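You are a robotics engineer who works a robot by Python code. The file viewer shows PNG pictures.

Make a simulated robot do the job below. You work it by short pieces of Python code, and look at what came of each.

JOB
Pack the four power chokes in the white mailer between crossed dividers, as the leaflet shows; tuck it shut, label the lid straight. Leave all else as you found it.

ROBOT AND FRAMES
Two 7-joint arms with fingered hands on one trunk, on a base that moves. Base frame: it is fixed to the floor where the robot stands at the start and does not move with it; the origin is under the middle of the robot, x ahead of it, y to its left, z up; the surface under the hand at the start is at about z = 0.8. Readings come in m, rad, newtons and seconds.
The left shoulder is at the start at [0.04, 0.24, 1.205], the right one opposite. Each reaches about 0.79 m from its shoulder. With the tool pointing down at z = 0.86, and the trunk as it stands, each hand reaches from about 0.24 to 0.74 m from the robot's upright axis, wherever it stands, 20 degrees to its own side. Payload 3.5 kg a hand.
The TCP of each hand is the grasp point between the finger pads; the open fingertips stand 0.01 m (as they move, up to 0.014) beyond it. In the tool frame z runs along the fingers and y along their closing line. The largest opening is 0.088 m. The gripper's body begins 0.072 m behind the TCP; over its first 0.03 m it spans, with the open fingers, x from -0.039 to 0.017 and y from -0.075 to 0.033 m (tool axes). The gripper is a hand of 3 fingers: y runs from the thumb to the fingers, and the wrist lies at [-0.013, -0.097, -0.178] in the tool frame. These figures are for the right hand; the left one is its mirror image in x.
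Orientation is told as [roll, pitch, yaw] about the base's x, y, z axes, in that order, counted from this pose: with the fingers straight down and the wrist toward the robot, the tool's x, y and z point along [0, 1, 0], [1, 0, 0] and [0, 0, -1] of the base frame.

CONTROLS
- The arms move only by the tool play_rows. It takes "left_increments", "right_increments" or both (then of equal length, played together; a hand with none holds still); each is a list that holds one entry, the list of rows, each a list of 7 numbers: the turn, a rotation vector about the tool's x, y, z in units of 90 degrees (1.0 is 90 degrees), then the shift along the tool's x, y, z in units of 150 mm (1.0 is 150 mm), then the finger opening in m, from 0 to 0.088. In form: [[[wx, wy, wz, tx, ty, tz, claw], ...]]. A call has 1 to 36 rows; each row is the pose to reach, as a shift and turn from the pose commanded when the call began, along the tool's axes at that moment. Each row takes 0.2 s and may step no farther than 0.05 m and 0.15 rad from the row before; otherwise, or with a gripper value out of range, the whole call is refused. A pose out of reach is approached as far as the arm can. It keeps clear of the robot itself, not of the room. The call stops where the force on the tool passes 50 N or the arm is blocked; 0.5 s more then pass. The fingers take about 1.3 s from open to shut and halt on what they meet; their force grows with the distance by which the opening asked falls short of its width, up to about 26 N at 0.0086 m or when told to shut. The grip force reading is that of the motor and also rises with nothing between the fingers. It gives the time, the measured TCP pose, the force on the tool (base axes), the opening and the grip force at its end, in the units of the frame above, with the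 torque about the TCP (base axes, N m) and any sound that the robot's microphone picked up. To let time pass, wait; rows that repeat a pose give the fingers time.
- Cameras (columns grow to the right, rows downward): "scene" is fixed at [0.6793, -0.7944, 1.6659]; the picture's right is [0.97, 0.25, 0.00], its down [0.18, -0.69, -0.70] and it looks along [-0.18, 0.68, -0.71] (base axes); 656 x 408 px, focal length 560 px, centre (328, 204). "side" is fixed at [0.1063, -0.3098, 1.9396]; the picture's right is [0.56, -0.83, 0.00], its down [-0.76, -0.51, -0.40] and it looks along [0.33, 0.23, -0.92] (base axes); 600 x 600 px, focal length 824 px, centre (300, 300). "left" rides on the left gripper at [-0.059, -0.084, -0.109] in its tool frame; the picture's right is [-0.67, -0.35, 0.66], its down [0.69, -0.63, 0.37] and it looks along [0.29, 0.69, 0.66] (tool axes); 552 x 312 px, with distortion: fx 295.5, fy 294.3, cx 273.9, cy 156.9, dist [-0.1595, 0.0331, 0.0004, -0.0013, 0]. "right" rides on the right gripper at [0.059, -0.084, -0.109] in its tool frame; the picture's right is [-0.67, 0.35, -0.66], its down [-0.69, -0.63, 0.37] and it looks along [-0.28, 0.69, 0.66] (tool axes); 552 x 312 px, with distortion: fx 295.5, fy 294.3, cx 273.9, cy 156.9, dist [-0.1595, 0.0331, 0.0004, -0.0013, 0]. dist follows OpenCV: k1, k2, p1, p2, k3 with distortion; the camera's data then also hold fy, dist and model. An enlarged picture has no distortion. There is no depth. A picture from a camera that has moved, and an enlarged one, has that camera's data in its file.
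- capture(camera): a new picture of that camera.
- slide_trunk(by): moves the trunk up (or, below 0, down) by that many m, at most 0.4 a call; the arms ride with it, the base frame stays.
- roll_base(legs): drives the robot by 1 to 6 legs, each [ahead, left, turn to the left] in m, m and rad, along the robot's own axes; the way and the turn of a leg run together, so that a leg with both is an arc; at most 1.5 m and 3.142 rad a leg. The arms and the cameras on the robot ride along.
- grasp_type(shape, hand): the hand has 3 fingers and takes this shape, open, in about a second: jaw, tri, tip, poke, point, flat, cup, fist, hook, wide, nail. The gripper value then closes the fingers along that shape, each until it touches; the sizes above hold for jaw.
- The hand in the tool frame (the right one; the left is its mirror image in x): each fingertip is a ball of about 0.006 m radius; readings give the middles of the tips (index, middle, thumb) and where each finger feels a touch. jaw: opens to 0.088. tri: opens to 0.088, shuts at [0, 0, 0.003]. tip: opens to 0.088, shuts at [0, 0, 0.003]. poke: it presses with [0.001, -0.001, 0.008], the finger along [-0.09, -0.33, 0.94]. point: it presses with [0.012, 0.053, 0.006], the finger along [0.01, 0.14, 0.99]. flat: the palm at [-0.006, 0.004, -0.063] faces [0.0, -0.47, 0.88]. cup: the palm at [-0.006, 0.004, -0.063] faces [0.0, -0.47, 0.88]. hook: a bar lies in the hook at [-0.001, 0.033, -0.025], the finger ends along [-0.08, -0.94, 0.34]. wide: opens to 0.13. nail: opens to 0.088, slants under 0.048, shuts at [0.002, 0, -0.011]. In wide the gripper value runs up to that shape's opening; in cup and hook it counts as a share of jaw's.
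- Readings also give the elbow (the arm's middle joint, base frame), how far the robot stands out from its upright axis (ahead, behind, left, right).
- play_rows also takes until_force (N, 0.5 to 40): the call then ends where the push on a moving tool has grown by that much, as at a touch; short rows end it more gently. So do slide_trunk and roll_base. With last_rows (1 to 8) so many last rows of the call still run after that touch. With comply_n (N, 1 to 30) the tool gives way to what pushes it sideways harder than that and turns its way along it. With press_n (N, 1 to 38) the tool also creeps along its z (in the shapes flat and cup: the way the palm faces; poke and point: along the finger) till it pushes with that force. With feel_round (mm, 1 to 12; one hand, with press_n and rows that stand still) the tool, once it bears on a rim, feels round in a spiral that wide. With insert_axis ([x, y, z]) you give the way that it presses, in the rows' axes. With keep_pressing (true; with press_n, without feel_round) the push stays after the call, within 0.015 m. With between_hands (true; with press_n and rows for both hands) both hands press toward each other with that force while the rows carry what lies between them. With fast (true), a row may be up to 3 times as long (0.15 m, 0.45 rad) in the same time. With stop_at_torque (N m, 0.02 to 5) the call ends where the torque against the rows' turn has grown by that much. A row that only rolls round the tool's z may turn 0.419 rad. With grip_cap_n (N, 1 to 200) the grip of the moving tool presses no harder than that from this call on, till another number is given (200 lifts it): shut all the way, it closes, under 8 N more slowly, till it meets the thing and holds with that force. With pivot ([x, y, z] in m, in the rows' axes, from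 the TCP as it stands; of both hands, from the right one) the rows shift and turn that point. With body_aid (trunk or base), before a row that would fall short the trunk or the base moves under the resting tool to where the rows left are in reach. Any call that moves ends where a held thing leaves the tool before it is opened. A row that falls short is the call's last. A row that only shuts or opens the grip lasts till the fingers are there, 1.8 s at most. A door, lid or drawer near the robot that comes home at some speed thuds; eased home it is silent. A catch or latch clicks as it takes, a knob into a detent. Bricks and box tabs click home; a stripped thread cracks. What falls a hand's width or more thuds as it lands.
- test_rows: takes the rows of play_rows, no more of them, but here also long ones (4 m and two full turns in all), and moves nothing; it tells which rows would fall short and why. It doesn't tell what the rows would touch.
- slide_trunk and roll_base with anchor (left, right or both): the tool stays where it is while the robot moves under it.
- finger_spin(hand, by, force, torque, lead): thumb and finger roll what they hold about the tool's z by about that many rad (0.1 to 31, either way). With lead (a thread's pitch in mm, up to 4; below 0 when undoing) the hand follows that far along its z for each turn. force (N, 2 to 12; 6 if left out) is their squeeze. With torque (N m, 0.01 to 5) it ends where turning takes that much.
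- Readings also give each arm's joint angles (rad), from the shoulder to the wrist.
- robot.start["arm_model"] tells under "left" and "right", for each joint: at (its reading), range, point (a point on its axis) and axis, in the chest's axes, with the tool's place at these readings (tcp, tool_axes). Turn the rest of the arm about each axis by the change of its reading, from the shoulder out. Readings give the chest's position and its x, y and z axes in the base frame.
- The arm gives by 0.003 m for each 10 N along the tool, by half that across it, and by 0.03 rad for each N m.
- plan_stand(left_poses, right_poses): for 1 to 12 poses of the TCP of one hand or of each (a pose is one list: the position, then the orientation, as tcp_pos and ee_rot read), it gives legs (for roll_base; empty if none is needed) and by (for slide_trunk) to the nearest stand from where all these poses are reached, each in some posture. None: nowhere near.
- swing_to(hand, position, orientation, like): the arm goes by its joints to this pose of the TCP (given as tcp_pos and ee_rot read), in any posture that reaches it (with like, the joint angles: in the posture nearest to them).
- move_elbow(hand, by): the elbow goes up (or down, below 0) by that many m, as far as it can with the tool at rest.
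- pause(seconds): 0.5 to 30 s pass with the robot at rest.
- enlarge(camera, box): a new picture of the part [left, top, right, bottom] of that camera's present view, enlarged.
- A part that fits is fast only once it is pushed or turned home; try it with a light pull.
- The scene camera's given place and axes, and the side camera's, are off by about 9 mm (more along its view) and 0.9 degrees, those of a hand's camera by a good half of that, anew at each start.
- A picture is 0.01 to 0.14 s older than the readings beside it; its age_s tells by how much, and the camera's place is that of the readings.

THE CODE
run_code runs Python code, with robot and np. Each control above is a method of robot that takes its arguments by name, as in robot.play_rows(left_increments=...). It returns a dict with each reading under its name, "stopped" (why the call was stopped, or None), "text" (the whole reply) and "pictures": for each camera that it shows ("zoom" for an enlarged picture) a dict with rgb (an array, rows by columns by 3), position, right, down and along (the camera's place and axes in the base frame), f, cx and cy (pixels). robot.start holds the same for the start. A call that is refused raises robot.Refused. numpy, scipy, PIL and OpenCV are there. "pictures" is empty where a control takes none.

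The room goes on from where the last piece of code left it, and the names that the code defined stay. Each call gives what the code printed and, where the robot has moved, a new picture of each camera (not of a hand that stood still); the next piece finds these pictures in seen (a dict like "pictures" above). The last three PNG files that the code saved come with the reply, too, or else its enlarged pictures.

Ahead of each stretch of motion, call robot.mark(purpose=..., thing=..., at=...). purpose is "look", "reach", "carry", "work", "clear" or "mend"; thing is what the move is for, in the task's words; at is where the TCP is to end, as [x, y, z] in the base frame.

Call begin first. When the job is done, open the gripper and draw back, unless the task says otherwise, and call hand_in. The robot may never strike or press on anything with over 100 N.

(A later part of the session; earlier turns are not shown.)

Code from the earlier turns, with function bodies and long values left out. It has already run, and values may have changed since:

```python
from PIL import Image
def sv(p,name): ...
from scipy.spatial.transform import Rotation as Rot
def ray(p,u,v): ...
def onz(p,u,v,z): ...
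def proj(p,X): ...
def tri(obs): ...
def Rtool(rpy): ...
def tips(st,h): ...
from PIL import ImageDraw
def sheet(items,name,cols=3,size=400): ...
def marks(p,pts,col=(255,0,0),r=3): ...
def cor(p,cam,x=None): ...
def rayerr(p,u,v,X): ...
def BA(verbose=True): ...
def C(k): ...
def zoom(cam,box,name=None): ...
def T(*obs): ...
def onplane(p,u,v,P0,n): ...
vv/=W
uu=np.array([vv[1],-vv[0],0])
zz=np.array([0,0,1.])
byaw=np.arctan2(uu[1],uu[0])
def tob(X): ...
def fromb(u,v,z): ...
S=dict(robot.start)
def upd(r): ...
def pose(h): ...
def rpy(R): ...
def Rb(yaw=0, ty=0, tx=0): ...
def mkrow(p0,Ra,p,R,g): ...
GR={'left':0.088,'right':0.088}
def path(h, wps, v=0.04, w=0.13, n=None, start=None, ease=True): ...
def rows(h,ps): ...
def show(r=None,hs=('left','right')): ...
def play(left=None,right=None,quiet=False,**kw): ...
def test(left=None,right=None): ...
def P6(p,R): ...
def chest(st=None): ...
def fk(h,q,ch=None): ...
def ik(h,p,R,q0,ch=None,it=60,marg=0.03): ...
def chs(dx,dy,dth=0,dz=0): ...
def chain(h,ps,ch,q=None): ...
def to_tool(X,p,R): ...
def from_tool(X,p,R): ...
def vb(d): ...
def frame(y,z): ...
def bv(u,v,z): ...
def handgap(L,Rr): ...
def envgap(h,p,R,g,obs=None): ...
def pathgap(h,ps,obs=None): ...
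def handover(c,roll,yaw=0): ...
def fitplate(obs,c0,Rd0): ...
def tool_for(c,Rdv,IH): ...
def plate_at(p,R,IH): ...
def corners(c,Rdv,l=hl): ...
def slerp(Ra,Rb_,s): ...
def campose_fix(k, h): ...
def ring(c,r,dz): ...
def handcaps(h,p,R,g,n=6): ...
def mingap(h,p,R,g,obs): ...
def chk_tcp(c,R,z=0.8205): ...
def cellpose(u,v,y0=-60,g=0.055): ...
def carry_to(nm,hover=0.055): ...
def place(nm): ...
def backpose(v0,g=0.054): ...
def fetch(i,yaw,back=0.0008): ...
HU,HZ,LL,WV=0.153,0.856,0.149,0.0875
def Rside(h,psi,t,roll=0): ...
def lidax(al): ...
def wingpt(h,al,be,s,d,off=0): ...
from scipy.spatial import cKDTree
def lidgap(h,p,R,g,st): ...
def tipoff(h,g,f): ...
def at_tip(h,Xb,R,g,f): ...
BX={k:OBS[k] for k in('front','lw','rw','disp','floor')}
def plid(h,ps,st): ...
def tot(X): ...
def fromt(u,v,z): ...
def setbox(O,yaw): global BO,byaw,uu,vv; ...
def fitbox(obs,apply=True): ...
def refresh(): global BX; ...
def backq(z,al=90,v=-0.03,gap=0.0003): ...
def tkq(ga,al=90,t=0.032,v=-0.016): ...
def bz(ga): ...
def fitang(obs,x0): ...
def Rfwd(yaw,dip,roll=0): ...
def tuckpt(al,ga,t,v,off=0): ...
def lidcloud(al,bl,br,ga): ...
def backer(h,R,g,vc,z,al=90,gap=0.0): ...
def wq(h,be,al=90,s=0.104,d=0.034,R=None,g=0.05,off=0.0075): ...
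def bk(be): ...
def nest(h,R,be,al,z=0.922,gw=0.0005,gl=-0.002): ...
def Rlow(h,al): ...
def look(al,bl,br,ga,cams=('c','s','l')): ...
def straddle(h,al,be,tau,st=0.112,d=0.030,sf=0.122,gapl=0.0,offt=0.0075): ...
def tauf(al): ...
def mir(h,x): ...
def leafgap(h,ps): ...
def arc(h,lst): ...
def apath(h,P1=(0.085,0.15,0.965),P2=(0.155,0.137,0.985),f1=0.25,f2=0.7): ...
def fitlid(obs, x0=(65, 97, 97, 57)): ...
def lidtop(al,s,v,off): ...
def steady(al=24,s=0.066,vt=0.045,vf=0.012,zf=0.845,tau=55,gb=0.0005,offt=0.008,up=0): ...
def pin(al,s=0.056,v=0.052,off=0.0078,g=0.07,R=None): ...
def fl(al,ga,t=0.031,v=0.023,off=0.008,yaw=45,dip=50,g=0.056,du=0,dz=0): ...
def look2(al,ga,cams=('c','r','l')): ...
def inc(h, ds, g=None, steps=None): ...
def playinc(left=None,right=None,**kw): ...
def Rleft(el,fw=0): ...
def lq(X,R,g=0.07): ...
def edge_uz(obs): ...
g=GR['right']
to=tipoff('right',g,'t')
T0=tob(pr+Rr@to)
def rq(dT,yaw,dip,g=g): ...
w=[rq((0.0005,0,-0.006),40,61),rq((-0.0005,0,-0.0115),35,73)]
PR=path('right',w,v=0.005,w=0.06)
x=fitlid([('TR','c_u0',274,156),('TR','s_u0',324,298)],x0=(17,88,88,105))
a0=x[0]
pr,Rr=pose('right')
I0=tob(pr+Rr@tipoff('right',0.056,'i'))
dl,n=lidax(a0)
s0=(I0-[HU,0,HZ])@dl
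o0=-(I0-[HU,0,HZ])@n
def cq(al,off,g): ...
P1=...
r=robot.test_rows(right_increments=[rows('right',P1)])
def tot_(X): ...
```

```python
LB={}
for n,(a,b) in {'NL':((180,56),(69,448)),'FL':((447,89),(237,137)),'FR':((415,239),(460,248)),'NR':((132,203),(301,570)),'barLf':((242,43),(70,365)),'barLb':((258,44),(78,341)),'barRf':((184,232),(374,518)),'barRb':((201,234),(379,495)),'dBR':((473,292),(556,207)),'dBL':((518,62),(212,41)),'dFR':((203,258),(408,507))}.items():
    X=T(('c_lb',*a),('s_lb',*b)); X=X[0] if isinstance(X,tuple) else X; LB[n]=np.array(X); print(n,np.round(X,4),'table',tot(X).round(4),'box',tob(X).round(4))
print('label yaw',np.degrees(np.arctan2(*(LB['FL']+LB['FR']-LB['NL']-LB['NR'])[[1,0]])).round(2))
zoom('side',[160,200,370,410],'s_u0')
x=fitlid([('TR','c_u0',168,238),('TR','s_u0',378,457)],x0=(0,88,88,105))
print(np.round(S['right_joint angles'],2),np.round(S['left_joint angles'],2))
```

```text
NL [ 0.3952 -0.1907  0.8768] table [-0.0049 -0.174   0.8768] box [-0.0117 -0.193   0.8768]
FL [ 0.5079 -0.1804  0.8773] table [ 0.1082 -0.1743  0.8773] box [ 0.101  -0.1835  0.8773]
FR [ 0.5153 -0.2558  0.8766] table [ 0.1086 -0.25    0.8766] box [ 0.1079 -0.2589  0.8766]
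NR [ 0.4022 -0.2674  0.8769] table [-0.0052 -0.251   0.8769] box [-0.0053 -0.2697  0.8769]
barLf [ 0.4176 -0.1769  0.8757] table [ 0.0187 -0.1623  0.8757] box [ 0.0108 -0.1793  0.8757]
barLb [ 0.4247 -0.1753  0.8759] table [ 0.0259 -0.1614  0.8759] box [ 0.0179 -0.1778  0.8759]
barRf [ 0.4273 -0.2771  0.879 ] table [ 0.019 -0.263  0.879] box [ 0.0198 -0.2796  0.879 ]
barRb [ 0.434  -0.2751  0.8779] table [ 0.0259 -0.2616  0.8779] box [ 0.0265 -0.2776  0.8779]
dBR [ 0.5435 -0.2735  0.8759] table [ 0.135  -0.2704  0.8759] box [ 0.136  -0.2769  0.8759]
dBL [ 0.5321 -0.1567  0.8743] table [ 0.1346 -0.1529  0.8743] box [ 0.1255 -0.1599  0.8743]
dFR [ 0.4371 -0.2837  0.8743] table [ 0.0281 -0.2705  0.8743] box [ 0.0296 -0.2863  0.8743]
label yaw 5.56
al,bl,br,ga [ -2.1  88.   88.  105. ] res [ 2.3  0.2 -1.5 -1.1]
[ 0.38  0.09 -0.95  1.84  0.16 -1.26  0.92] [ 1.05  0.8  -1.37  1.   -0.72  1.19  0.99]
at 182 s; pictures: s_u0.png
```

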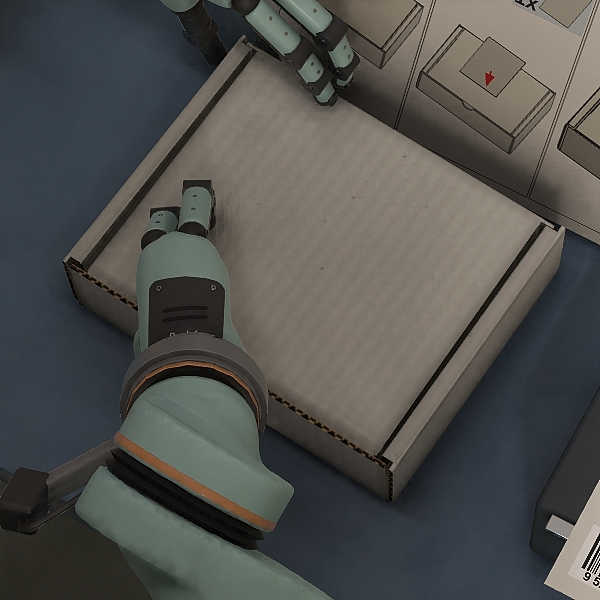

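```python
tu=fromt(1,0,0)-fromt(0,0,0); tv=fromt(0,1,0)-fromt(0,0,0)
def Rlab(yaw,tilt,eu,ev,flip=False):
    a=np.radians(yaw); hd=eu*np.cos(a)+ev*np.sin(a)
    R=frame(-zz if flip else zz,hd); return Rot.from_rotvec(ev*np.radians(tilt)).as_matrix()@R
def tablegap(h,p,R,g):
    a,ra=handcaps(h,p,R,g); a=tot(a)
    tb=(np.hypot(np.maximum(0,-0.065-a[:,0]),np.maximum(0,a[:,2]-0.801))-ra).min()
    def bx(lo,hi): return (np.linalg.norm(np.maximum(0,np.maximum(np.array(lo)-a,a-np.array(hi))),axis=1)-ra).min()
    return dict(table=round(float(tb),3),disp=round(float(bx((0.024,-0.273,0.8),(0.137,-0.151,0.877))),4),bar=round(float(bx((0.0187,-0.263,0.873),(0.026,-0.161,0.877))),4))
def boxgap(h,p,R,g): return envgap(h,p,R,g,obs={'b':([0,-0.0995,0.8],[0.155,0.0995,0.8575])})['b']
ch=chest(); pr,Rr=pose('right')
for flip,yaw,tl in[(False,0,20),(False,25,15),(False,40,15),(False,55,15),(False,40,5),(True,30,0),(True,50,0)]:
    R=Rlab(yaw,tl,tu,tv,flip); p=fromt(0.007,-0.212,0.877)-R@np.array([0,0,0.003])
    R2=Rlab(yaw,20,uu,vv,flip); p2=fromb(0.04,0,0.893)-R2@np.array([0,0,0.003])
    mid=[(p+0.08*zz-0.03*tu,Rr@Rot.from_rotvec(-np.pi/2*np.array([0,0.55,0.835])).as_matrix())] if flip else []
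    o=chain('right',mid+[(p,R),(p2,R2)],ch)[-2:]
    print(flip,yaw,tl,tablegap('right',p,R,0.025),tablegap('right',p,R,0.0),'place',boxgap('right',p2,R2,0),tablegap('right',p2,R2,0))
    for q,e,el in o: print('    ',q.round(2),round(e,4),'elbow',el.round(3))
    pts=mid+[(p-0.03*R[:,2]+0.0*zz,R),(p,R),(p+0.04*zz-0.02*tu,R),(p2+0.02*zz,R2),(p2,R2)]
    r=robot.test_rows(right_increments=[rows('right',[(pr+0.04*zz,Rr,0.03)]+[(a,b,0.03) for a,b in pts])]); print('    ',r['text'].split('\nright fingertips')[0][:400])
```

```text
False 0 20 {'table': 0.051, 'disp': 0.0137, 'bar': 0.0116} {'table': 0.056, 'disp': 0.0092, 'bar': 0.0044} place 0.019 {'table': 0.032, 'disp': 0.1508, 'bar': 0.1652}
     [-0.21  0.52 -0.74  1.9  -1.8  -0.99  2.48] 0.0 elbow [ 0.009 -0.442  0.942]
     [ 0.01 -0.17 -0.9   1.41 -1.84 -1.14  2.19] 0.0001 elbow [ 0.073 -0.239  0.913]
     every row is in reach
False 25 15 {'table': 0.038, 'disp': 0.0123, 'bar': 0.0107} {'table': 0.038, 'disp': 0.006, 'bar': 0.0013} place 0.018 {'table': 0.029, 'disp': 0.1095, 'bar': 0.1128}
     [-0.36 -0.   -0.02  1.75 -0.96  0.99  0.61] 0.0 elbow [-0.028 -0.307  0.922]
     [-0.29 -0.37 -0.44  1.55 -0.68  0.6   0.06] 0.0 elbow [ 0.009 -0.19   0.937]
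     right hand would fall short: row 5 (row 5: the arm would meet the robot's body; short by 0.101 m and 0.052 rad; another posture of the arm reaches the last pose; with body_aid the robot looks for a place from which the rows are in reach)
False 40 15 {'table': 0.016, 'disp': 0.0111, 'bar': 0.01} {'table': 0.016, 'disp': 0.0041, 'bar': -0.0004} place 0.014 {'table': 0.014, 'disp': 0.0736, 'bar': 0.0765}
     [-0.23  0.31 -0.2   1.64 -0.67  1.05  0.59] 0.0 elbow [ 0.008 -0.398  0.925]
     [-0.15 -0.2  -0.45  1.55 -0.77  0.63  0.44] 0.0001 elbow [ 0.037 -0.24   0.915]
     every row is in reach
False 55 15 {'table': -0.011, 'disp': 0.0103, 'bar': 0.0096} {'table': -0.011, 'disp': 0.0026, 'bar': -0.0016} place 0.009 {'table': -0.01, 'disp': 0.0366, 'bar': 0.0416}
     [-0.05  0.56 -0.43  1.49 -0.46  1.25  0.53] 0.0 elbow [ 0.067 -0.462  0.944]
     [ 0.06  0.06 -0.6   1.47 -0.46  0.7   0.48] 0.0001 elbow [ 0.097 -0.312  0.905]
     every row is in reach
False 40 5 {'table': -0.002, 'disp': 0.0127, 'bar': 0.012} {'table': -0.002, 'disp': 0.0054, 'bar': 0.0011} place 0.014 {'table': 0.014, 'disp': 0.0736, 'bar': 0.0765}
     [-0.17  0.26 -0.17  1.5  -0.74  1.32  0.38] 0.0 elbow [ 0.027 -0.384  0.917]
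     [-0.16 -0.21 -0.43  1.55 -0.82  0.64  0.47] 0.0001 elbow [ 0.035 -0.236  0.916]
     every row is in reach
True 30 0 {'table': 0.027, 'disp': 0.0086, 'bar': 0.0111} {'table': 0.033, 'disp': 0.0086, 'bar': 0.0035} place 0.006 {'table': 0.062, 'disp': 0.1136, 'bar': 0.1218}
     [-0.21  0.66 -0.43  2.28  0.65 -0.89 -2.86] 0.0002 elbow [ 0.02  -0.486  0.966]
     [ 0.2  -0.13 -0.67  1.95  0.53 -1.79 -2.31] 0.0 elbow [ 0.133 -0.25   0.915]
     right hand would fall short: row 2, 3 (row 2: joint 4 at its end (1 is at the shoulder); short by 0.066 m and 0.367 rad; another posture of the arm reaches the last pose; with body_aid the robot looks for a place from which the rows are in reach)
True 50 0 {'table': 0.027, 'disp': 0.0072, 'bar': 0.0104} {'table': 0.033, 'disp': 0.0072, 'bar': 0.0021} place 0.004 {'table': 0.061, 'disp': 0.0858, 'bar': 0.0944}
     [ 0.25  1.21 -0.91  2.18  0.8  -0.37 -2.91] 0.0 elbow [ 0.14  -0.582  1.085]
     [ 0.64  0.43 -0.97  1.96  0.98 -1.29 -2.24] 0.0002 elbow [ 0.264 -0.394  0.977]
     right hand would fall short: row 2, 3 (row 2: the arm would meet the robot's body; short by 0.065 m and 0.349 rad; another posture of the arm reaches the last pose; with body_aid the robot looks for a place from which the rows are in reach)
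at 182 s; pictures: scene, side
```

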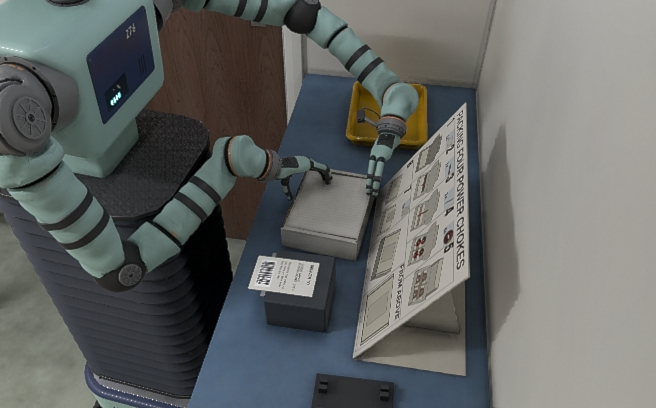

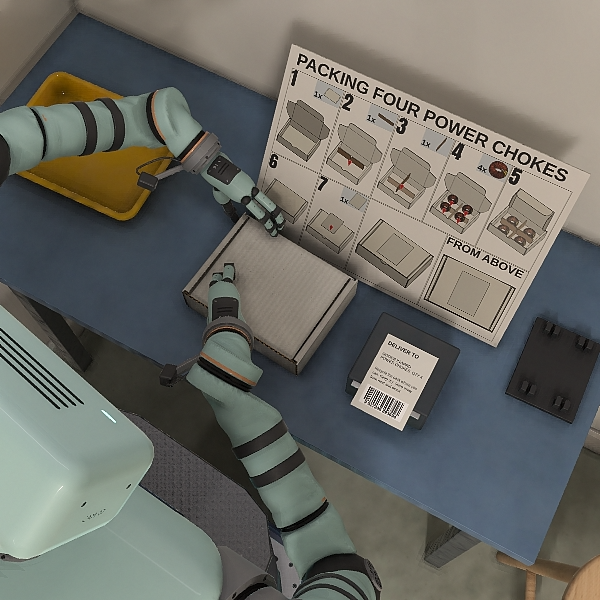

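```python
zoom('side',[330,420,560,590],'s_te'); 
YW=36
Rp=Rlab(YW,15,tu,tv); ppick=fromt(0.009,-0.2124,0.877)-Rp@np.array([0,0,0.003])
pr,Rr=pose('right')
pre=ppick-0.032*tu-0.002*tv+0.001*zz
w=[(pr+bv(-0.005,-0.008,0.028),slerp(Rr,Rp,0.06),0.062),(fromb(-0.028,-0.10,0.897),slerp(Rr,Rp,0.55),0.036),(pre-0.008*tu+0.03*tv+0.006*zz,slerp(Rr,Rp,0.92),0.025),(pre,Rp,0.024)]
PR=path('right',w,v=0.03,w=0.11)
lab=np.array([fromt(u,v,0.877) for u in np.linspace(-0.005,0.108,40) for v in np.linspace(-0.251,-0.174,30)]); kl=cKDTree(lab)
def labgap(h,q): a,ra=handcaps(h,*q); return round(float((kl.query(a)[0]-ra).min()),4)
for q in PR: print(tob(q[0]).round(3),round(q[2],3),tablegap('right',*q),boxgap('right',*q),labgap('right',q))
fin=(ppick,Rp,0.024); print(tablegap('right',*fin),labgap('right',fin),[tot(ppick+Rp@tipoff('right',0,f)).round(4).tolist() for f in'imt'])
R2=Rlab(YW,20,uu,vv); p2=fromb(0.04,0,0.893)
r=robot.test_rows(right_increments=[rows('right',PR+[fin,(ppick+0.04*zz-0.015*tu,Rlab(YW,20,tu,tv),0),(p2+0.03*zz,R2,0),(p2,R2,0),(p2-0.008*zz,Rlab(YW,14,uu,vv),0),(p2-0.04*uu,R2,0.02)])]); print(r['text'][:400])
marks(C('s_te'),[fromt(-0.065,v,0.801) for v in np.arange(-0.2,-0.45,-0.03)]).save('s_te.png')
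```

```text
[0.016 0.031 0.867] 0.067 {'table': 0.044, 'disp': 0.138, 'bar': 0.1431} 0.008 0.1456
[0.012 0.024 0.879] 0.061 {'table': 0.055, 'disp': 0.1386, 'bar': 0.1429} 0.009 0.1437
[0.006 0.011 0.884] 0.055 {'table': 0.06, 'disp': 0.1324, 'bar': 0.1355} 0.015 0.1333
[-0.003 -0.011  0.89 ] 0.05 {'table': 0.064, 'disp': 0.1252, 'bar': 0.1263} 0.021 0.1195
[-0.013 -0.039  0.894] 0.045 {'table': 0.067, 'disp': 0.1171, 'bar': 0.1198} 0.028 0.1071
[-0.022 -0.07   0.896] 0.04 {'table': 0.069, 'disp': 0.096, 'bar': 0.1027} 0.035 0.101
[-0.028 -0.1    0.897] 0.036 {'table': 0.07, 'disp': 0.0753, 'bar': 0.0812} 0.039 0.0816
[-0.032 -0.128  0.896] 0.032 {'table': 0.069, 'disp': 0.0538, 'bar': 0.0595} 0.05 0.0609
[-0.036 -0.156  0.893] 0.029 {'table': 0.066, 'disp': 0.041, 'bar': 0.0416} 0.068 0.0401
[-0.038 -0.182  0.889] 0.027 {'table': 0.062, 'disp': 0.0413, 'bar': 0.037} 0.088 0.0243
[-0.039 -0.204  0.885] 0.025 {'table': 0.058, 'disp': 0.0428, 'bar': 0.0382} 0.107 0.021
[-0.035 -0.223  0.882] 0.024 {'table': 0.053, 'disp': 0.0402, 'bar': 0.0355} 0.122 0.0175
[-0.028 -0.237  0.879] 0.024 {'table': 0.047, 'disp': 0.0342, 'bar': 0.0295} 0.133 0.0123
{'table': 0.021, 'disp': 0.0103, 'bar': 0.0096} 0.0096 [[0.0077, -0.2084, 0.8836], [0.0157, -0.2197, 0.8814], [0.0067, -0.213, 0.8714]]
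every row is in reach
right fingertips at the last pose, as now bent (base frame): [[0.421, 0.01, 0.928], [0.429, -0.002, 0.926], [0.393, 0.004, 0.847]]
at 182 s; pictures: scene, side, s_te.png
```

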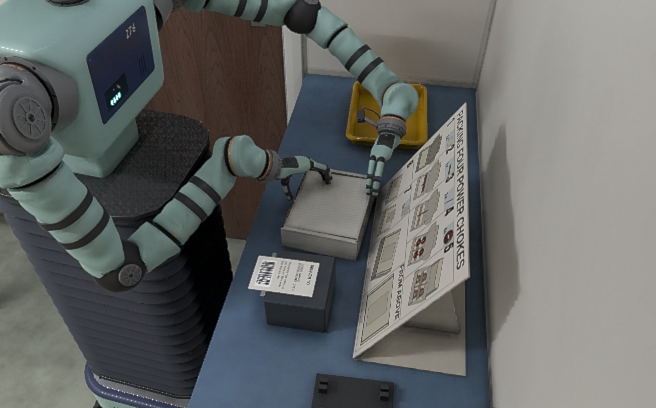

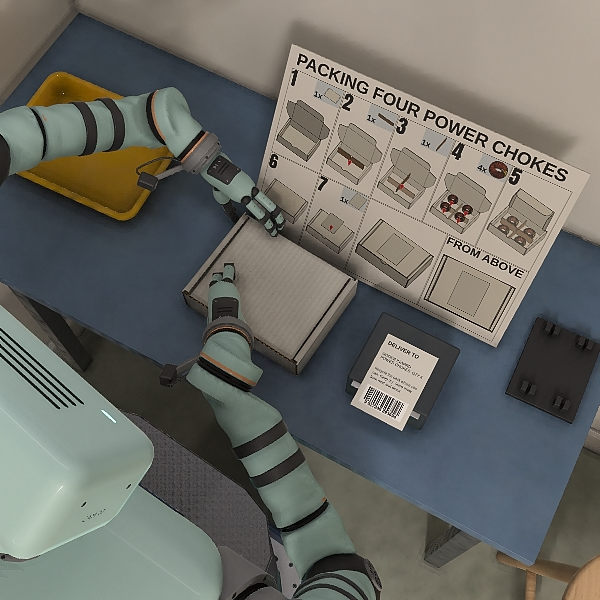

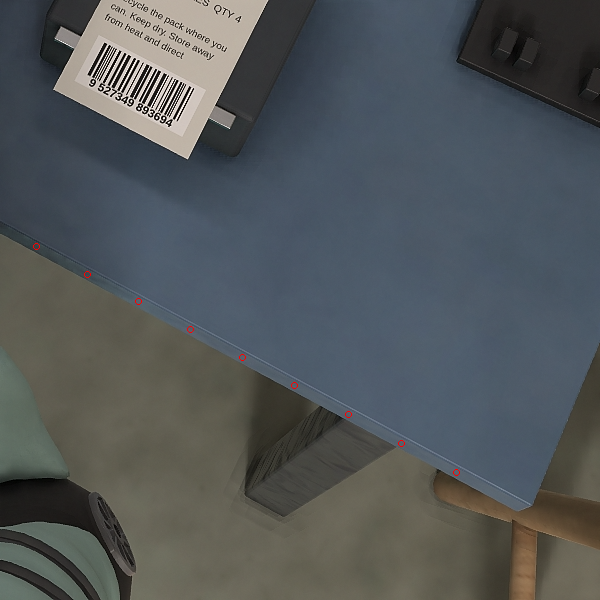

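```python
robot.mark(purpose='reach',thing='label',at=list(map(float,PR[-1][0])))
play(right=PR); print(np.round(S['right_joint angles'],2),S['right_elbow'],tot(tips(S,'right')).round(4).tolist())
zoom('scene',[260,165,390,270],'c_u0'); zoom('side',[160,200,370,410],'s_u0'); zoom('scene',[205,235,325,325],'c_lb')
```

```text
stopped: None t 185.9
right box [-0.0264 -0.2369  0.874 ] pos [ 0.3808 -0.2347  0.874 ] rpy [ 35.  -74.3   6.5] F [0.2, 0.5, -0.3] w 0.0243 gf 0.0
  | left_touch: [[-0.0052, 0.0394, 0.0074], -, -]
  | right joints allow a turn about the tool's z of: [2.094, -3.142]
[-0.36  0.26 -0.16  1.74 -0.74  1.04  0.58] [-0.032, -0.3826, 0.9309] [[-0.0181, -0.2116, 0.8914], [-0.0106, -0.2218, 0.8893], [-0.0267, -0.2156, 0.8553]]
at 186 s; pictures: scene, right, side, c_u0.png, s_u0.png, c_lb.png
```

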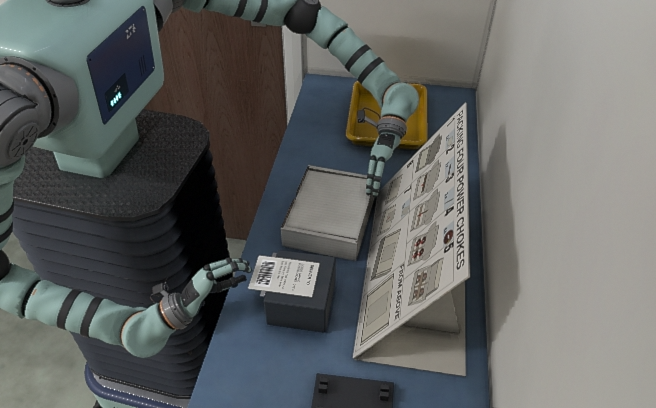

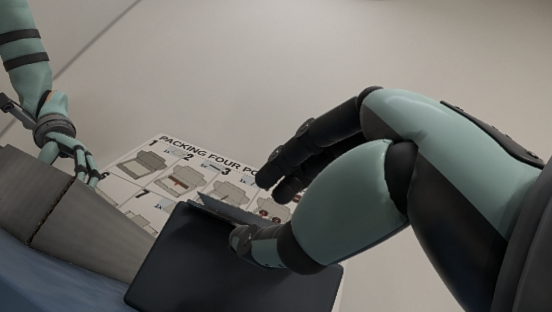

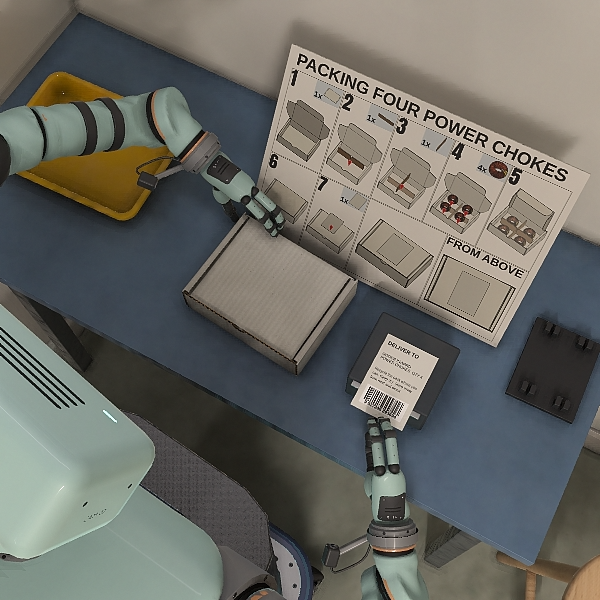

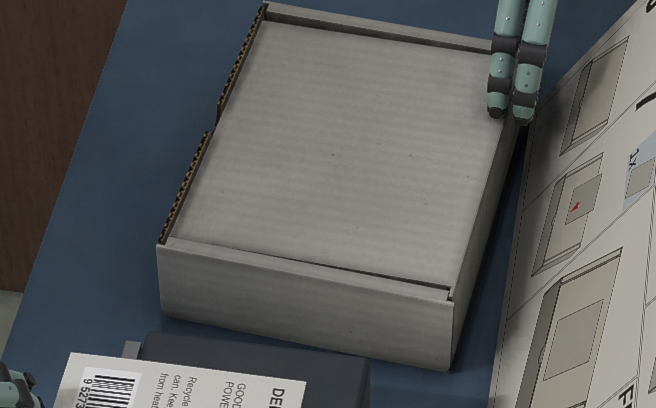

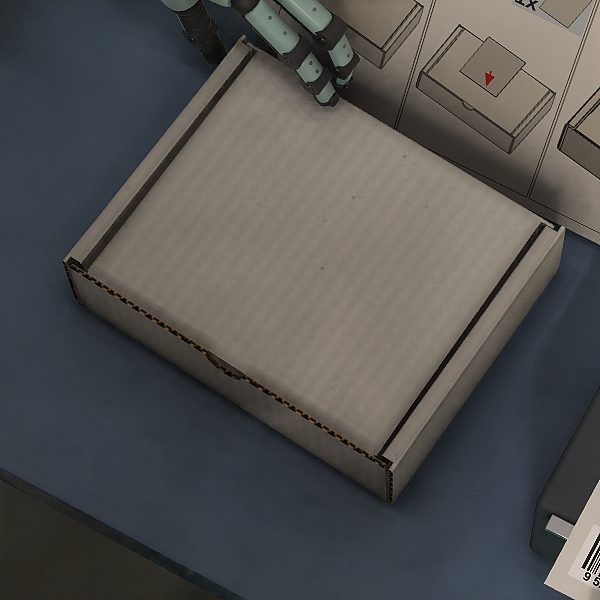

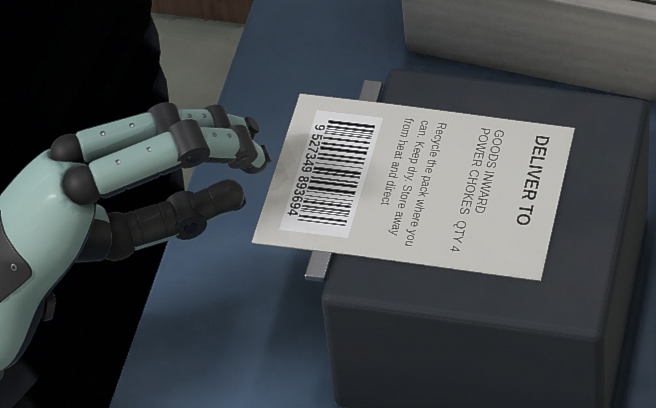

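```python
zoom('right',[170,150,340,280],'r_lb')
marks(C('r_lb'),[LB['NL'],LB['NR'],(LB['NL']+LB['NR'])/2,fromt(0.0187,-0.162,0.876)]+list(tips(S,'right'))).save('r_lb.png')
marks(C('c_lb'),[LB['NL'],LB['NR']]+list(tips(S,'right'))).save('c_lb.png')
```

```text
at 186 s; pictures: r_lb.png, c_lb.png
```

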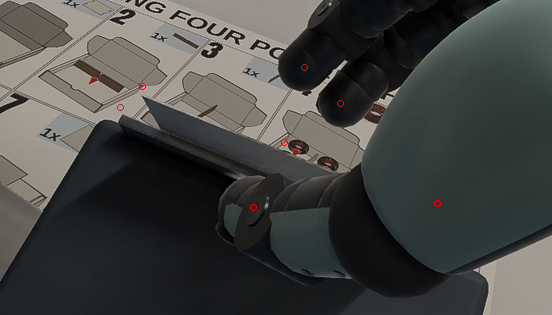

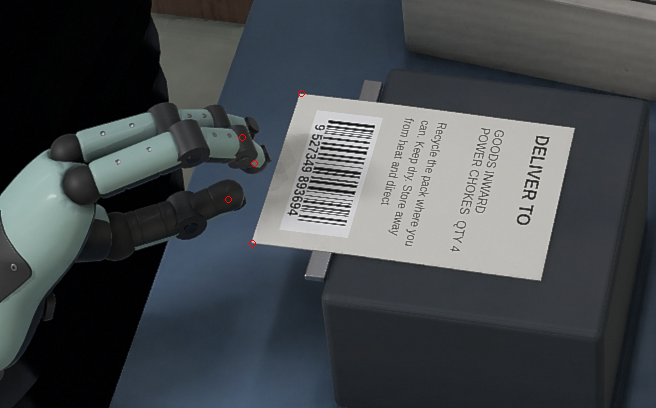

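```python
pp=ppick-0.001*zz
PR=path('right',[(pp-0.015*tu-0.0005*zz,Rp,0.02),(pp,Rp,0.014)],v=0.009)
print(len(PR),[labgap('right',q) for q in PR])
robot.mark(purpose='reach',thing='label',at=list(map(float,pp)))
play(right=PR+[(pp,Rp,0.0)]*6,grip_cap_n=5)
print(tot(tips(S,'right')).round(4).tolist())
zoom('right',[170,150,340,280],'r_lb'); zoom('scene',[225,235,335,325],'c_lb'); zoom('side',[335,303,470,448],'s_lb')
```

```text
5 [0.0064, 0.0065, 0.0058, 0.0048, 0.0038]
stopped: None t 189.1
right box [ 0.0032 -0.2311  0.8773] pos [ 0.4104 -0.2287  0.8773] rpy [ 35.1 -74.7   6.4] F [-0.7, -0.1, 0.7] w 0.0 gf 5.1
  | left_mean force: [-0.53, 0.24, 4.08]
  | left_touch: [[-0.0048, 0.0389, 0.0073], -, -]
  | right_mean force: [-0.33, -0.03, 0.46]
  | right_touch: [[0.0051, -0.0018, 0.0042], [-0.0099, 0.0014, 0.0037], [0.0012, -0.0025, 0.0025]]
  | right joints allow a turn about the tool's z of: [2.094, -3.142]
[[0.0061, -0.2077, 0.879], [0.0152, -0.2188, 0.8805], [0.0072, -0.2112, 0.87]]
at 189 s; pictures: scene, right, side, r_lb.png, c_lb.png, s_lb.png
```

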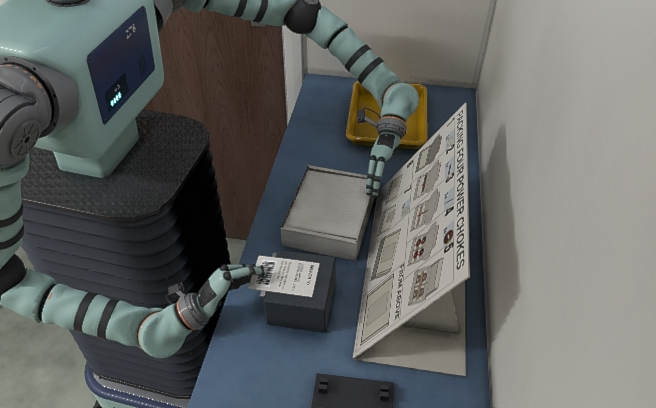

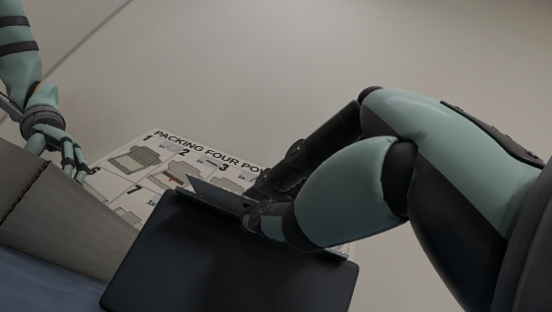

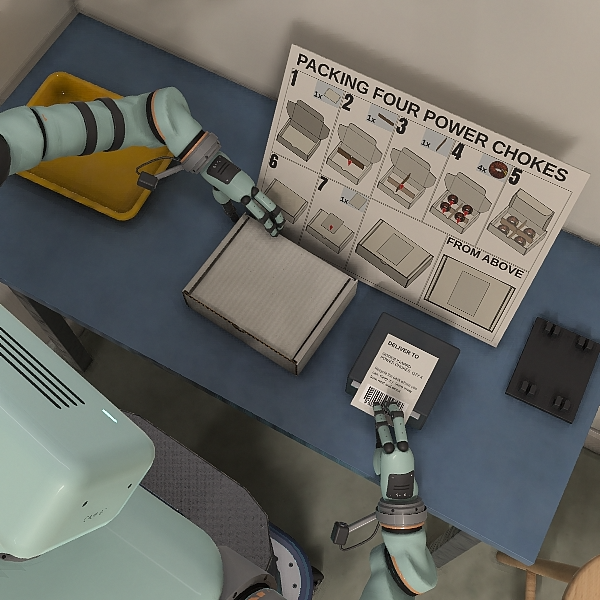

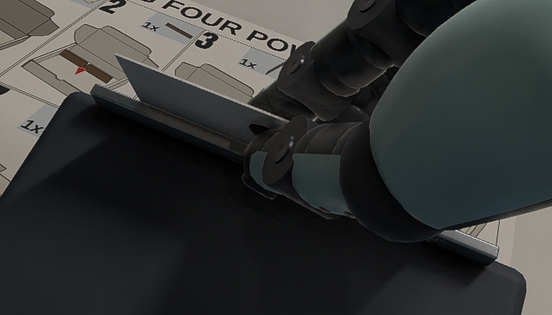

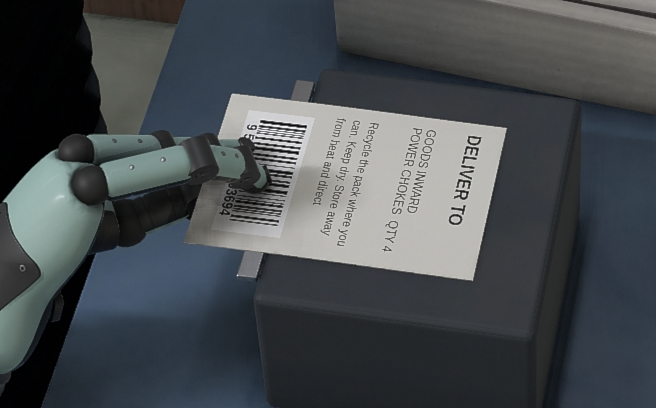

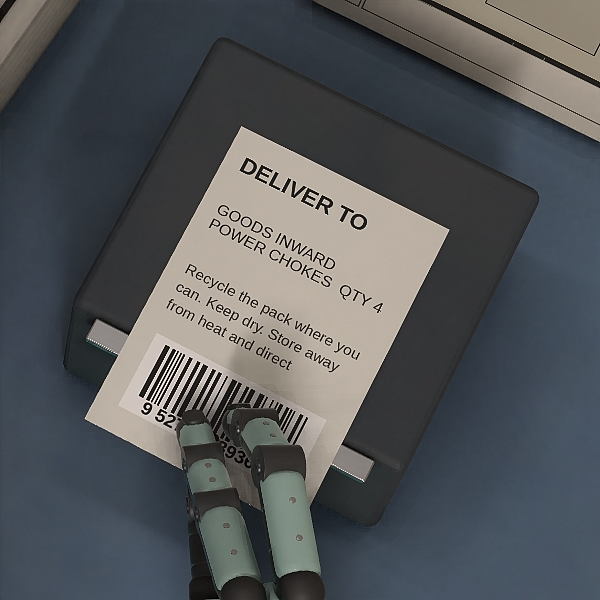

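```python
pr,Rr=pose('right')
PR=path('right',[(pr+0.032*zz-0.003*tu,Rr,0.0)],v=0.006)
print(len(PR))
robot.mark(purpose='carry',thing='label',at=list(map(float,PR[-1][0])))
play(right=PR,until_force=5)
print(tot(tips(S,'right')).round(4).tolist())
zoom('right',[130,120,380,312],'r_lb'); zoom('scene',[225,225,345,325],'c_lb'); zoom('side',[335,303,470,448],'s_lb')
```

```text
7
stopped: None t 191.1
right box [-0.0007 -0.2313  0.9103] pos [ 0.4065 -0.2289  0.9103] rpy [ 37.  -75.1   4.5] F [0.6, 0.0, 0.1] w 0.0 gf 3.4
  | left_touch: [[-0.006, 0.0391, 0.0064], -, -]
  | right_touch: [[0.004, -0.0027, 0.0033], [-0.0092, -0.0004, 0.003], [0.0008, -0.0017, 0.0029]]
  | right joints allow a turn about the tool's z of: [1.92, -3.142]
[[0.0024, -0.2071, 0.9118], [0.0116, -0.2196, 0.9122], [0.0033, -0.2109, 0.903]]
at 191 s; pictures: scene, right, side, r_lb.png, c_lb.png, s_lb.png
```

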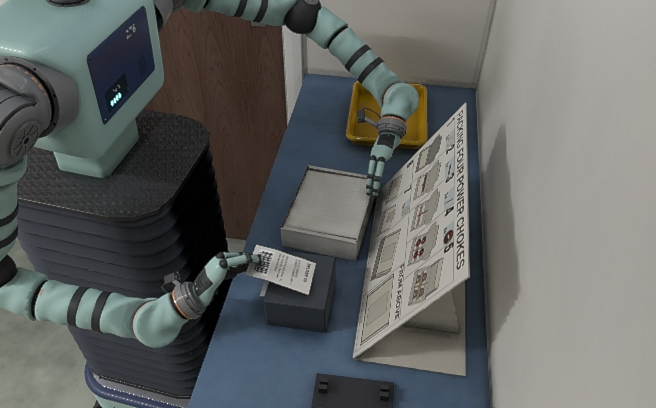

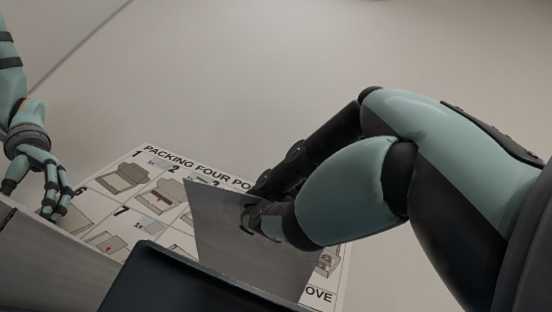

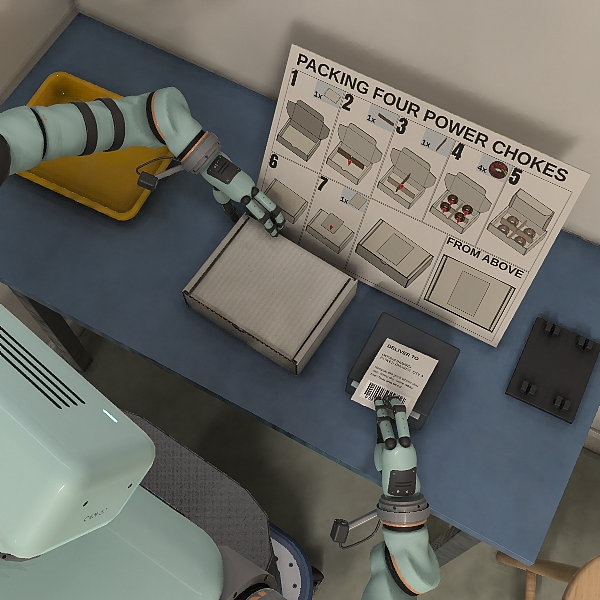

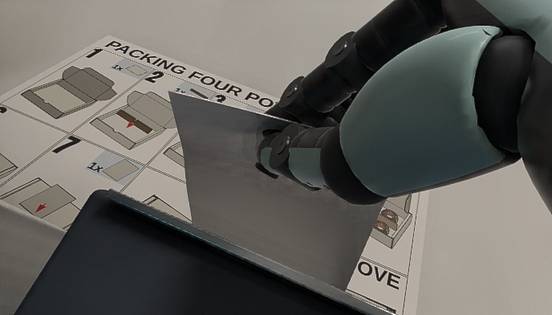

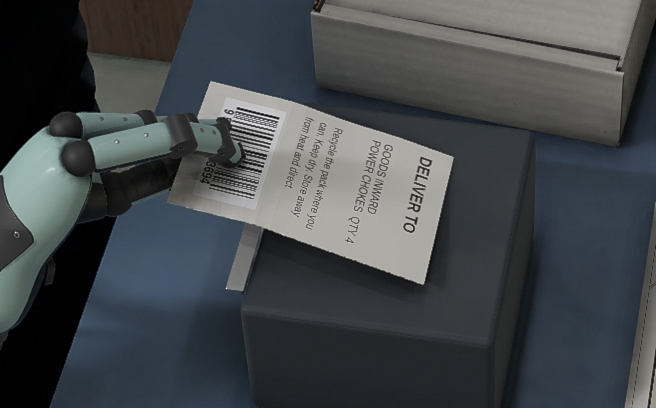

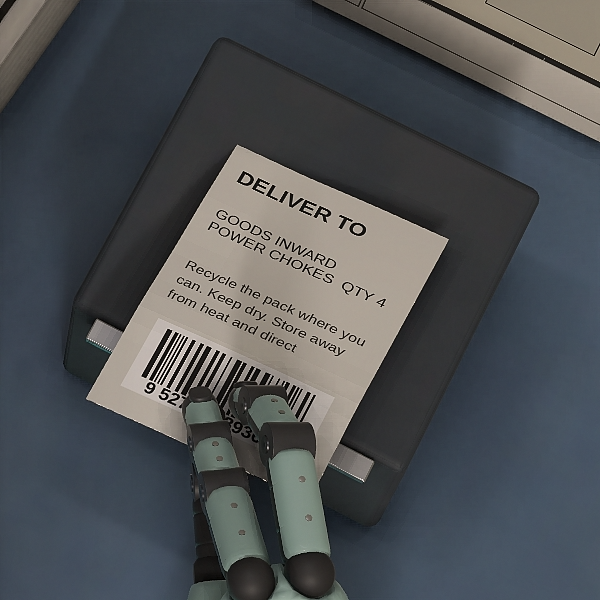

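```python
def TT(*o):
    X=T(*o); return np.array(X[0] if isinstance(X,tuple) else X)
LC={'NL':TT(('c_lb',211,81),('s_lb',86,400),('r_lb',168,91)),'FL':TT(('c_lb',454,156),('s_lb',237,145)),'FR':TT(('c_lb',423,285),('s_lb',448,239))}
for k,X in LC.items(): print(k,tot(X).round(4))
print('len',np.linalg.norm(LC['FL']-LC['NL']),'w',np.linalg.norm(LC['FL']-LC['FR']))
d=tot(LC['FL'])-tot(LC['NL']); e=tot(LC['FL'])-tot(LC['FR'])
print('pitch',np.degrees(np.arcsin(-d[2]/np.linalg.norm(d))).round(1),'yaw',np.degrees(np.arctan2(d[1],d[0])).round(2),'far edge roll',np.degrees(np.arcsin(e[2]/np.linalg.norm(e))).round(1),'far edge yaw',np.degrees(np.arctan2(-e[0],e[1])).round(2))
```

```text
NL [-0.0076 -0.1743  0.906 ]
FL [ 0.102  -0.1757  0.8772]
FR [ 0.1027 -0.2513  0.8835]
len 0.11330204769370178 w 0.07585496263489702
pitch 14.7 yaw -0.69 far edge roll -4.7 far edge yaw 0.51
at 191 s; pictures: none, as the robot has not moved
```

```python
pr,Rr=pose('right')
Fc=(LC['FL']+LC['FR'])/2; NRe=LC['NL']+(LC['FR']-LC['FL'])
labT=np.array([Rr.T@(X-pr) for X in(LC['NL'],LC['FL'],LC['FR'],NRe)])
def labworld(q): return q[0]+labT@q[1].T
def aim(R,Fc_box): return fromb(*Fc_box)-R@((labT[1]+labT[2])/2)
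yawd=byaw-np.radians(5.38)
Rh=Rot.from_rotvec(uu*np.radians(4.7)).as_matrix()@Rot.from_rotvec(zz*yawd).as_matrix()@Rr
# square the far edge to the box
for _ in range(2):
    W=tob(labworld((pr,Rh))); e=W[1]-W[2]; Rh=Rot.from_rotvec(zz*np.arctan2(e[0],e[1])).as_matrix()@Rh
ph=aim(Rh,(0.1345,0,0.882)); print(tob(ph).round(4),tob(labworld((ph,Rh))).round(4).tolist())
w=[(pr+0.022*zz+0.02*tv,slerp(Rr,Rh,0.15),0.0),(fromb(0.02,-0.10,0.935),slerp(Rr,Rh,0.65),0.0),(ph,Rh,0.0)]
PR=path('right',w,v=0.024)
R0L=Rleft(2); pl,Rl=pose('left')
wl=[(pl+bv(-0.002,0.004,0.022),slerp(Rl,R0L,0.2),0.06),(fromb(0.135,0.078,0.888),slerp(Rl,R0L,0.7),0.028),(fromb(0.121,0.066,0.889),R0L,0.004)]
PL=path('left',wl,n=len(PR))
print(len(PR))
for a,b in zip(PL,PR): print(tob(b[0]).round(3),tablegap('right',*b),'far z',labworld(b)[1:3,2].round(3),'| L',tob(a[0]).round(3),boxgap('left',*a),leafgap('left',[a])[0],round(handgap(a,b),3))
def lpress(u,v,z,R=R0L,g=0.004): return (fromb(u,v,z),R,g)
r=robot.test_rows(left_increments=[rows('left',PL+[lpress(0.121,0,0.875),lpress(0.121,0,0.865),lpress(0.03,0,0.865)])],right_increments=[rows('right',PR+[(ph-0.025*zz,Rh,0),(ph-0.025*zz-0.03*uu,Rh,0.015),(ph-0.0*zz-0.06*uu-0.08*vv,Rh,0.03)])]); print(r['text'][:300])
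```

```text
[ 0.0349 -0.0012  0.9119] [[0.0249, 0.0379, 0.9107], [0.1345, 0.0379, 0.882], [0.1345, -0.0379, 0.882], [0.0249, -0.038, 0.9108]]
13
[-0.002 -0.224  0.922] {'table': 0.055, 'disp': 0.0379, 'bar': 0.0355} far z [0.889 0.895] | L [0.153 0.081 0.852] 0.003 0.021 0.294
[-0.002 -0.213  0.932] {'table': 0.062, 'disp': 0.0467, 'bar': 0.0448} far z [0.899 0.905] | L [0.152 0.083 0.86 ] 0.009 0.025 0.287
[-0.001 -0.198  0.933] {'table': 0.062, 'disp': 0.0468, 'bar': 0.0452} far z [0.901 0.906] | L [0.151 0.084 0.867] 0.011 0.03 0.274
[ 0.002 -0.179  0.934] {'table': 0.06, 'disp': 0.0461, 'bar': 0.0445} far z [0.902 0.906] | L [0.15  0.084 0.872] 0.009 0.033 0.256
[ 0.007 -0.156  0.934] {'table': 0.057, 'disp': 0.0445, 'bar': 0.0446} far z [0.903 0.906] | L [0.148 0.083 0.877] 0.009 0.038 0.232
[ 0.013 -0.133  0.935] {'table': 0.053, 'disp': 0.0498, 'bar': 0.0516} far z [0.904 0.907] | L [0.145 0.082 0.882] 0.011 0.043 0.206
[ 0.018 -0.109  0.935] {'table': 0.049, 'disp': 0.0566, 'bar': 0.0597} far z [0.904 0.906] | L [0.141 0.081 0.885] 0.014 0.048 0.179
[ 0.022 -0.086  0.934] {'table': 0.045, 'disp': 0.0678, 'bar': 0.0684} far z [0.904 0.906] | L [0.137 0.079 0.887] 0.017 0.052 0.155
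[ 0.026 -0.065  0.931] {'table': 0.04, 'disp': 0.07, 'bar': 0.0669} far z [0.901 0.902] | L [0.134 0.077 0.888] 0.019 0.055 0.133
[ 0.029 -0.045  0.927] {'table': 0.033, 'disp': 0.0709, 'bar': 0.0699} far z [0.896 0.897] | L [0.13  0.075 0.889] 0.021 0.057 0.112
[ 0.031 -0.028  0.921] {'table': 0.026, 'disp': 0.0751, 'bar': 0.0758} far z [0.891 0.892] | L [0.127 0.072 0.889] 0.022 0.06 0.093
[ 0.033 -0.013  0.916] {'table': 0.02, 'disp': 0.0809, 'bar': 0.0831} far z [0.886 0.886] | L [0.124 0.069 0.889] 0.022 0.063 0.078
[ 0.035 -0.001  0.912] {'table': 0.015, 'disp': 0.0866, 'bar': 0.09} far z [0.882 0.882] | L [0.121 0.066 0.889] 0.022 0.065 0.066
every row is in reach
left fingertips at the last pose, as now bent (base frame): [[0.432, -0.039, 0.86], [0.446, -0.038, 0.858], [0.434, 0.044, 0.857]]
right fingertips at the last pose, as now bent (base frame): [[0.381, -0.073, 0.913], [0.39, -0.085, 0.912], [0.382, -0.077, 0.904]]
at 191 s; pictures: scene, side
```

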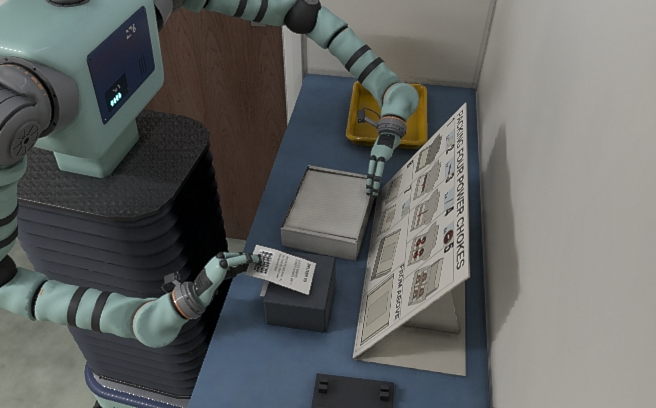

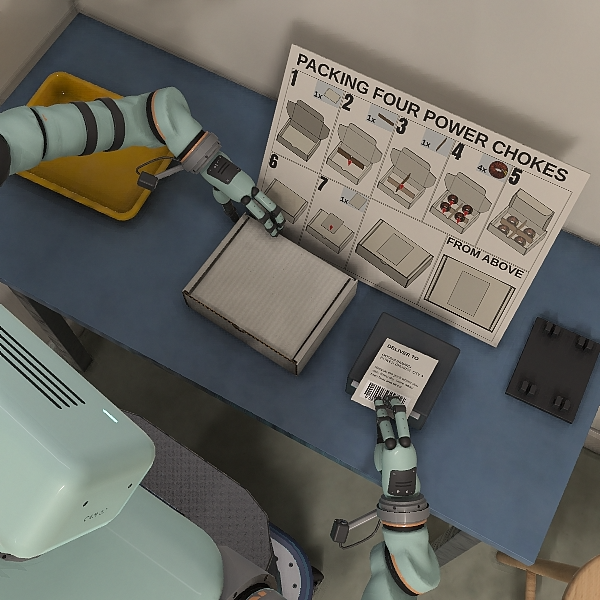

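```python
for dt in(0,4,6,8,10):
    R=Rot.from_rotvec(vv*np.radians(dt)).as_matrix()@Rh
    o=[]
    for dz in(0,-0.006,-0.012):
        p=aim(R,(0.1355,0,0.8575))+dz*zz; a,ra=handcaps('right',p,R,0); a=tot(a); d=np.hypot(np.maximum(0,-0.063-a[:,0]),np.maximum(0,a[:,2]-0.801))-ra
        o.append((tob(p).round(3).tolist(),round(d.min(),3),int(d.argmin())//6,boxgap('right',p,R,0.0),boxgap('right',p,R,0.016)))
    print(dt,o)
zoom('scene',[90,255,230,370],'c_wr')
a,ra=handcaps('right',*pose('right'),0); c=C('c_wr'); im=Image.fromarray(np.asarray(c['rgb']).astype('uint8')); d=ImageDraw.Draw(im)
for X,r_ in list(zip(a,ra))[54:72:1]:
    u,v=proj(c,[X])[0]; rr=c['f']*r_/((X-c['position'])@c['along']); d.ellipse([u-rr,v-rr,u+rr,v+rr],outline=(255,0,0))
im.save('c_wr.png')
```

```text
0 [([0.036, -0.001, 0.887], np.float64(-0.006), 10, 0.005, 0.004), ([0.036, -0.001, 0.881], np.float64(-0.011), 10, 0.001, -0.002), ([0.036, -0.001, 0.875], np.float64(-0.016), 10, -0.004, -0.008)]
4 [([0.038, -0.001, 0.894], np.float64(0.009), 10, 0.013, 0.012), ([0.038, -0.001, 0.888], np.float64(0.004), 10, 0.008, 0.006), ([0.038, -0.001, 0.882], np.float64(-0.002), 10, 0.003, 0.0)]
6 [([0.04, -0.001, 0.898], np.float64(0.017), 10, 0.017, 0.016), ([0.04, -0.001, 0.892], np.float64(0.012), 10, 0.012, 0.01), ([0.04, -0.001, 0.886], np.float64(0.006), 10, 0.006, 0.005)]
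8 [([0.041, -0.001, 0.901], np.float64(0.025), 10, 0.022, 0.02), ([0.041, -0.001, 0.895], np.float64(0.019), 10, 0.016, 0.015), ([0.041, -0.001, 0.889], np.float64(0.013), 10, 0.01, 0.009)]
10 [([0.043, -0.001, 0.904], np.float64(0.032), 10, 0.026, 0.025), ([0.043, -0.001, 0.898], np.float64(0.027), 10, 0.021, 0.019), ([0.043, -0.001, 0.892], np.float64(0.021), 10, 0.015, 0.013)]
at 191 s; pictures: c_wr.png
```

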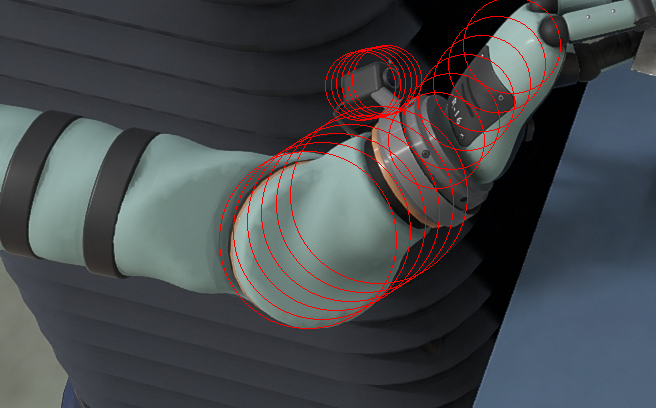

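```python
Rh6=Rot.from_rotvec(vv*np.radians(6)).as_matrix()@Rh
ph=aim(Rh6,(0.1345,0,0.878))
w=[(pr+0.022*zz+0.018*tv,slerp(Rr,Rh6,0.1),0.0),(fromb(0.02,-0.10,0.939),slerp(Rr,Rh6,0.6),0.0),(ph,Rh6,0.0)]
PR=path('right',w,v=0.024); PL=path('left',wl,n=len(PR))
print(min(tablegap('right',*b)['table'] for b in PR),[labworld(b)[1:3,2].min().round(3) for b in PR],min(boxgap('left',*a) for a in PL[1:]))
r=robot.test_rows(left_increments=[rows('left',PL)],right_increments=[rows('right',PR)]); print(r['text'][:30])
if r['text'].startswith('every row'):
    robot.mark(purpose='carry',thing='label',at=list(map(float,ph)))
    play(left=PL,right=PR)
    zoom('scene',[260,150,390,265],'c_lb'); zoom('side',[170,205,370,405],'s_lb'); zoom('left',[200,60,552,312],'l_lb')
```

```text
0.035 [np.float64(0.889), np.float64(0.899), np.float64(0.9), np.float64(0.901), np.float64(0.902), np.float64(0.902), np.float64(0.902), np.float64(0.901), np.float64(0.898), np.float64(0.893), np.float64(0.887), np.float64(0.882), np.float64(0.878)] 0.009
every row is in reach
left fin
stopped: None t 195.9
left box [0.121  0.065  0.8871] pos [0.526  0.0682 0.8871] rpy [ -1.4  -1.6 -87.8] F [0.7, -0.1, 0.2] w 0.0056 gf 0.0
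right box [0.0388 0.0002 0.916 ] pos [0.4443 0.0028 0.916 ] rpy [ 47.9 -68.4 -11.9] F [0.6, 1.1, 0.2] w 0.0 gf 3.5
  | right_touch: [[0.003, -0.0026, 0.0037], [-0.0105, 0.0001, 0.0032], [0.0011, -0.002, 0.0027]]
  | left joints allow a turn about the tool's z of: [6.283, -0.349]
  | right joints allow a turn about the tool's z of: [0.349, -4.189]
at 196 s; pictures: scene, right, left, side, c_lb.png, s_lb.png, l_lb.png
```

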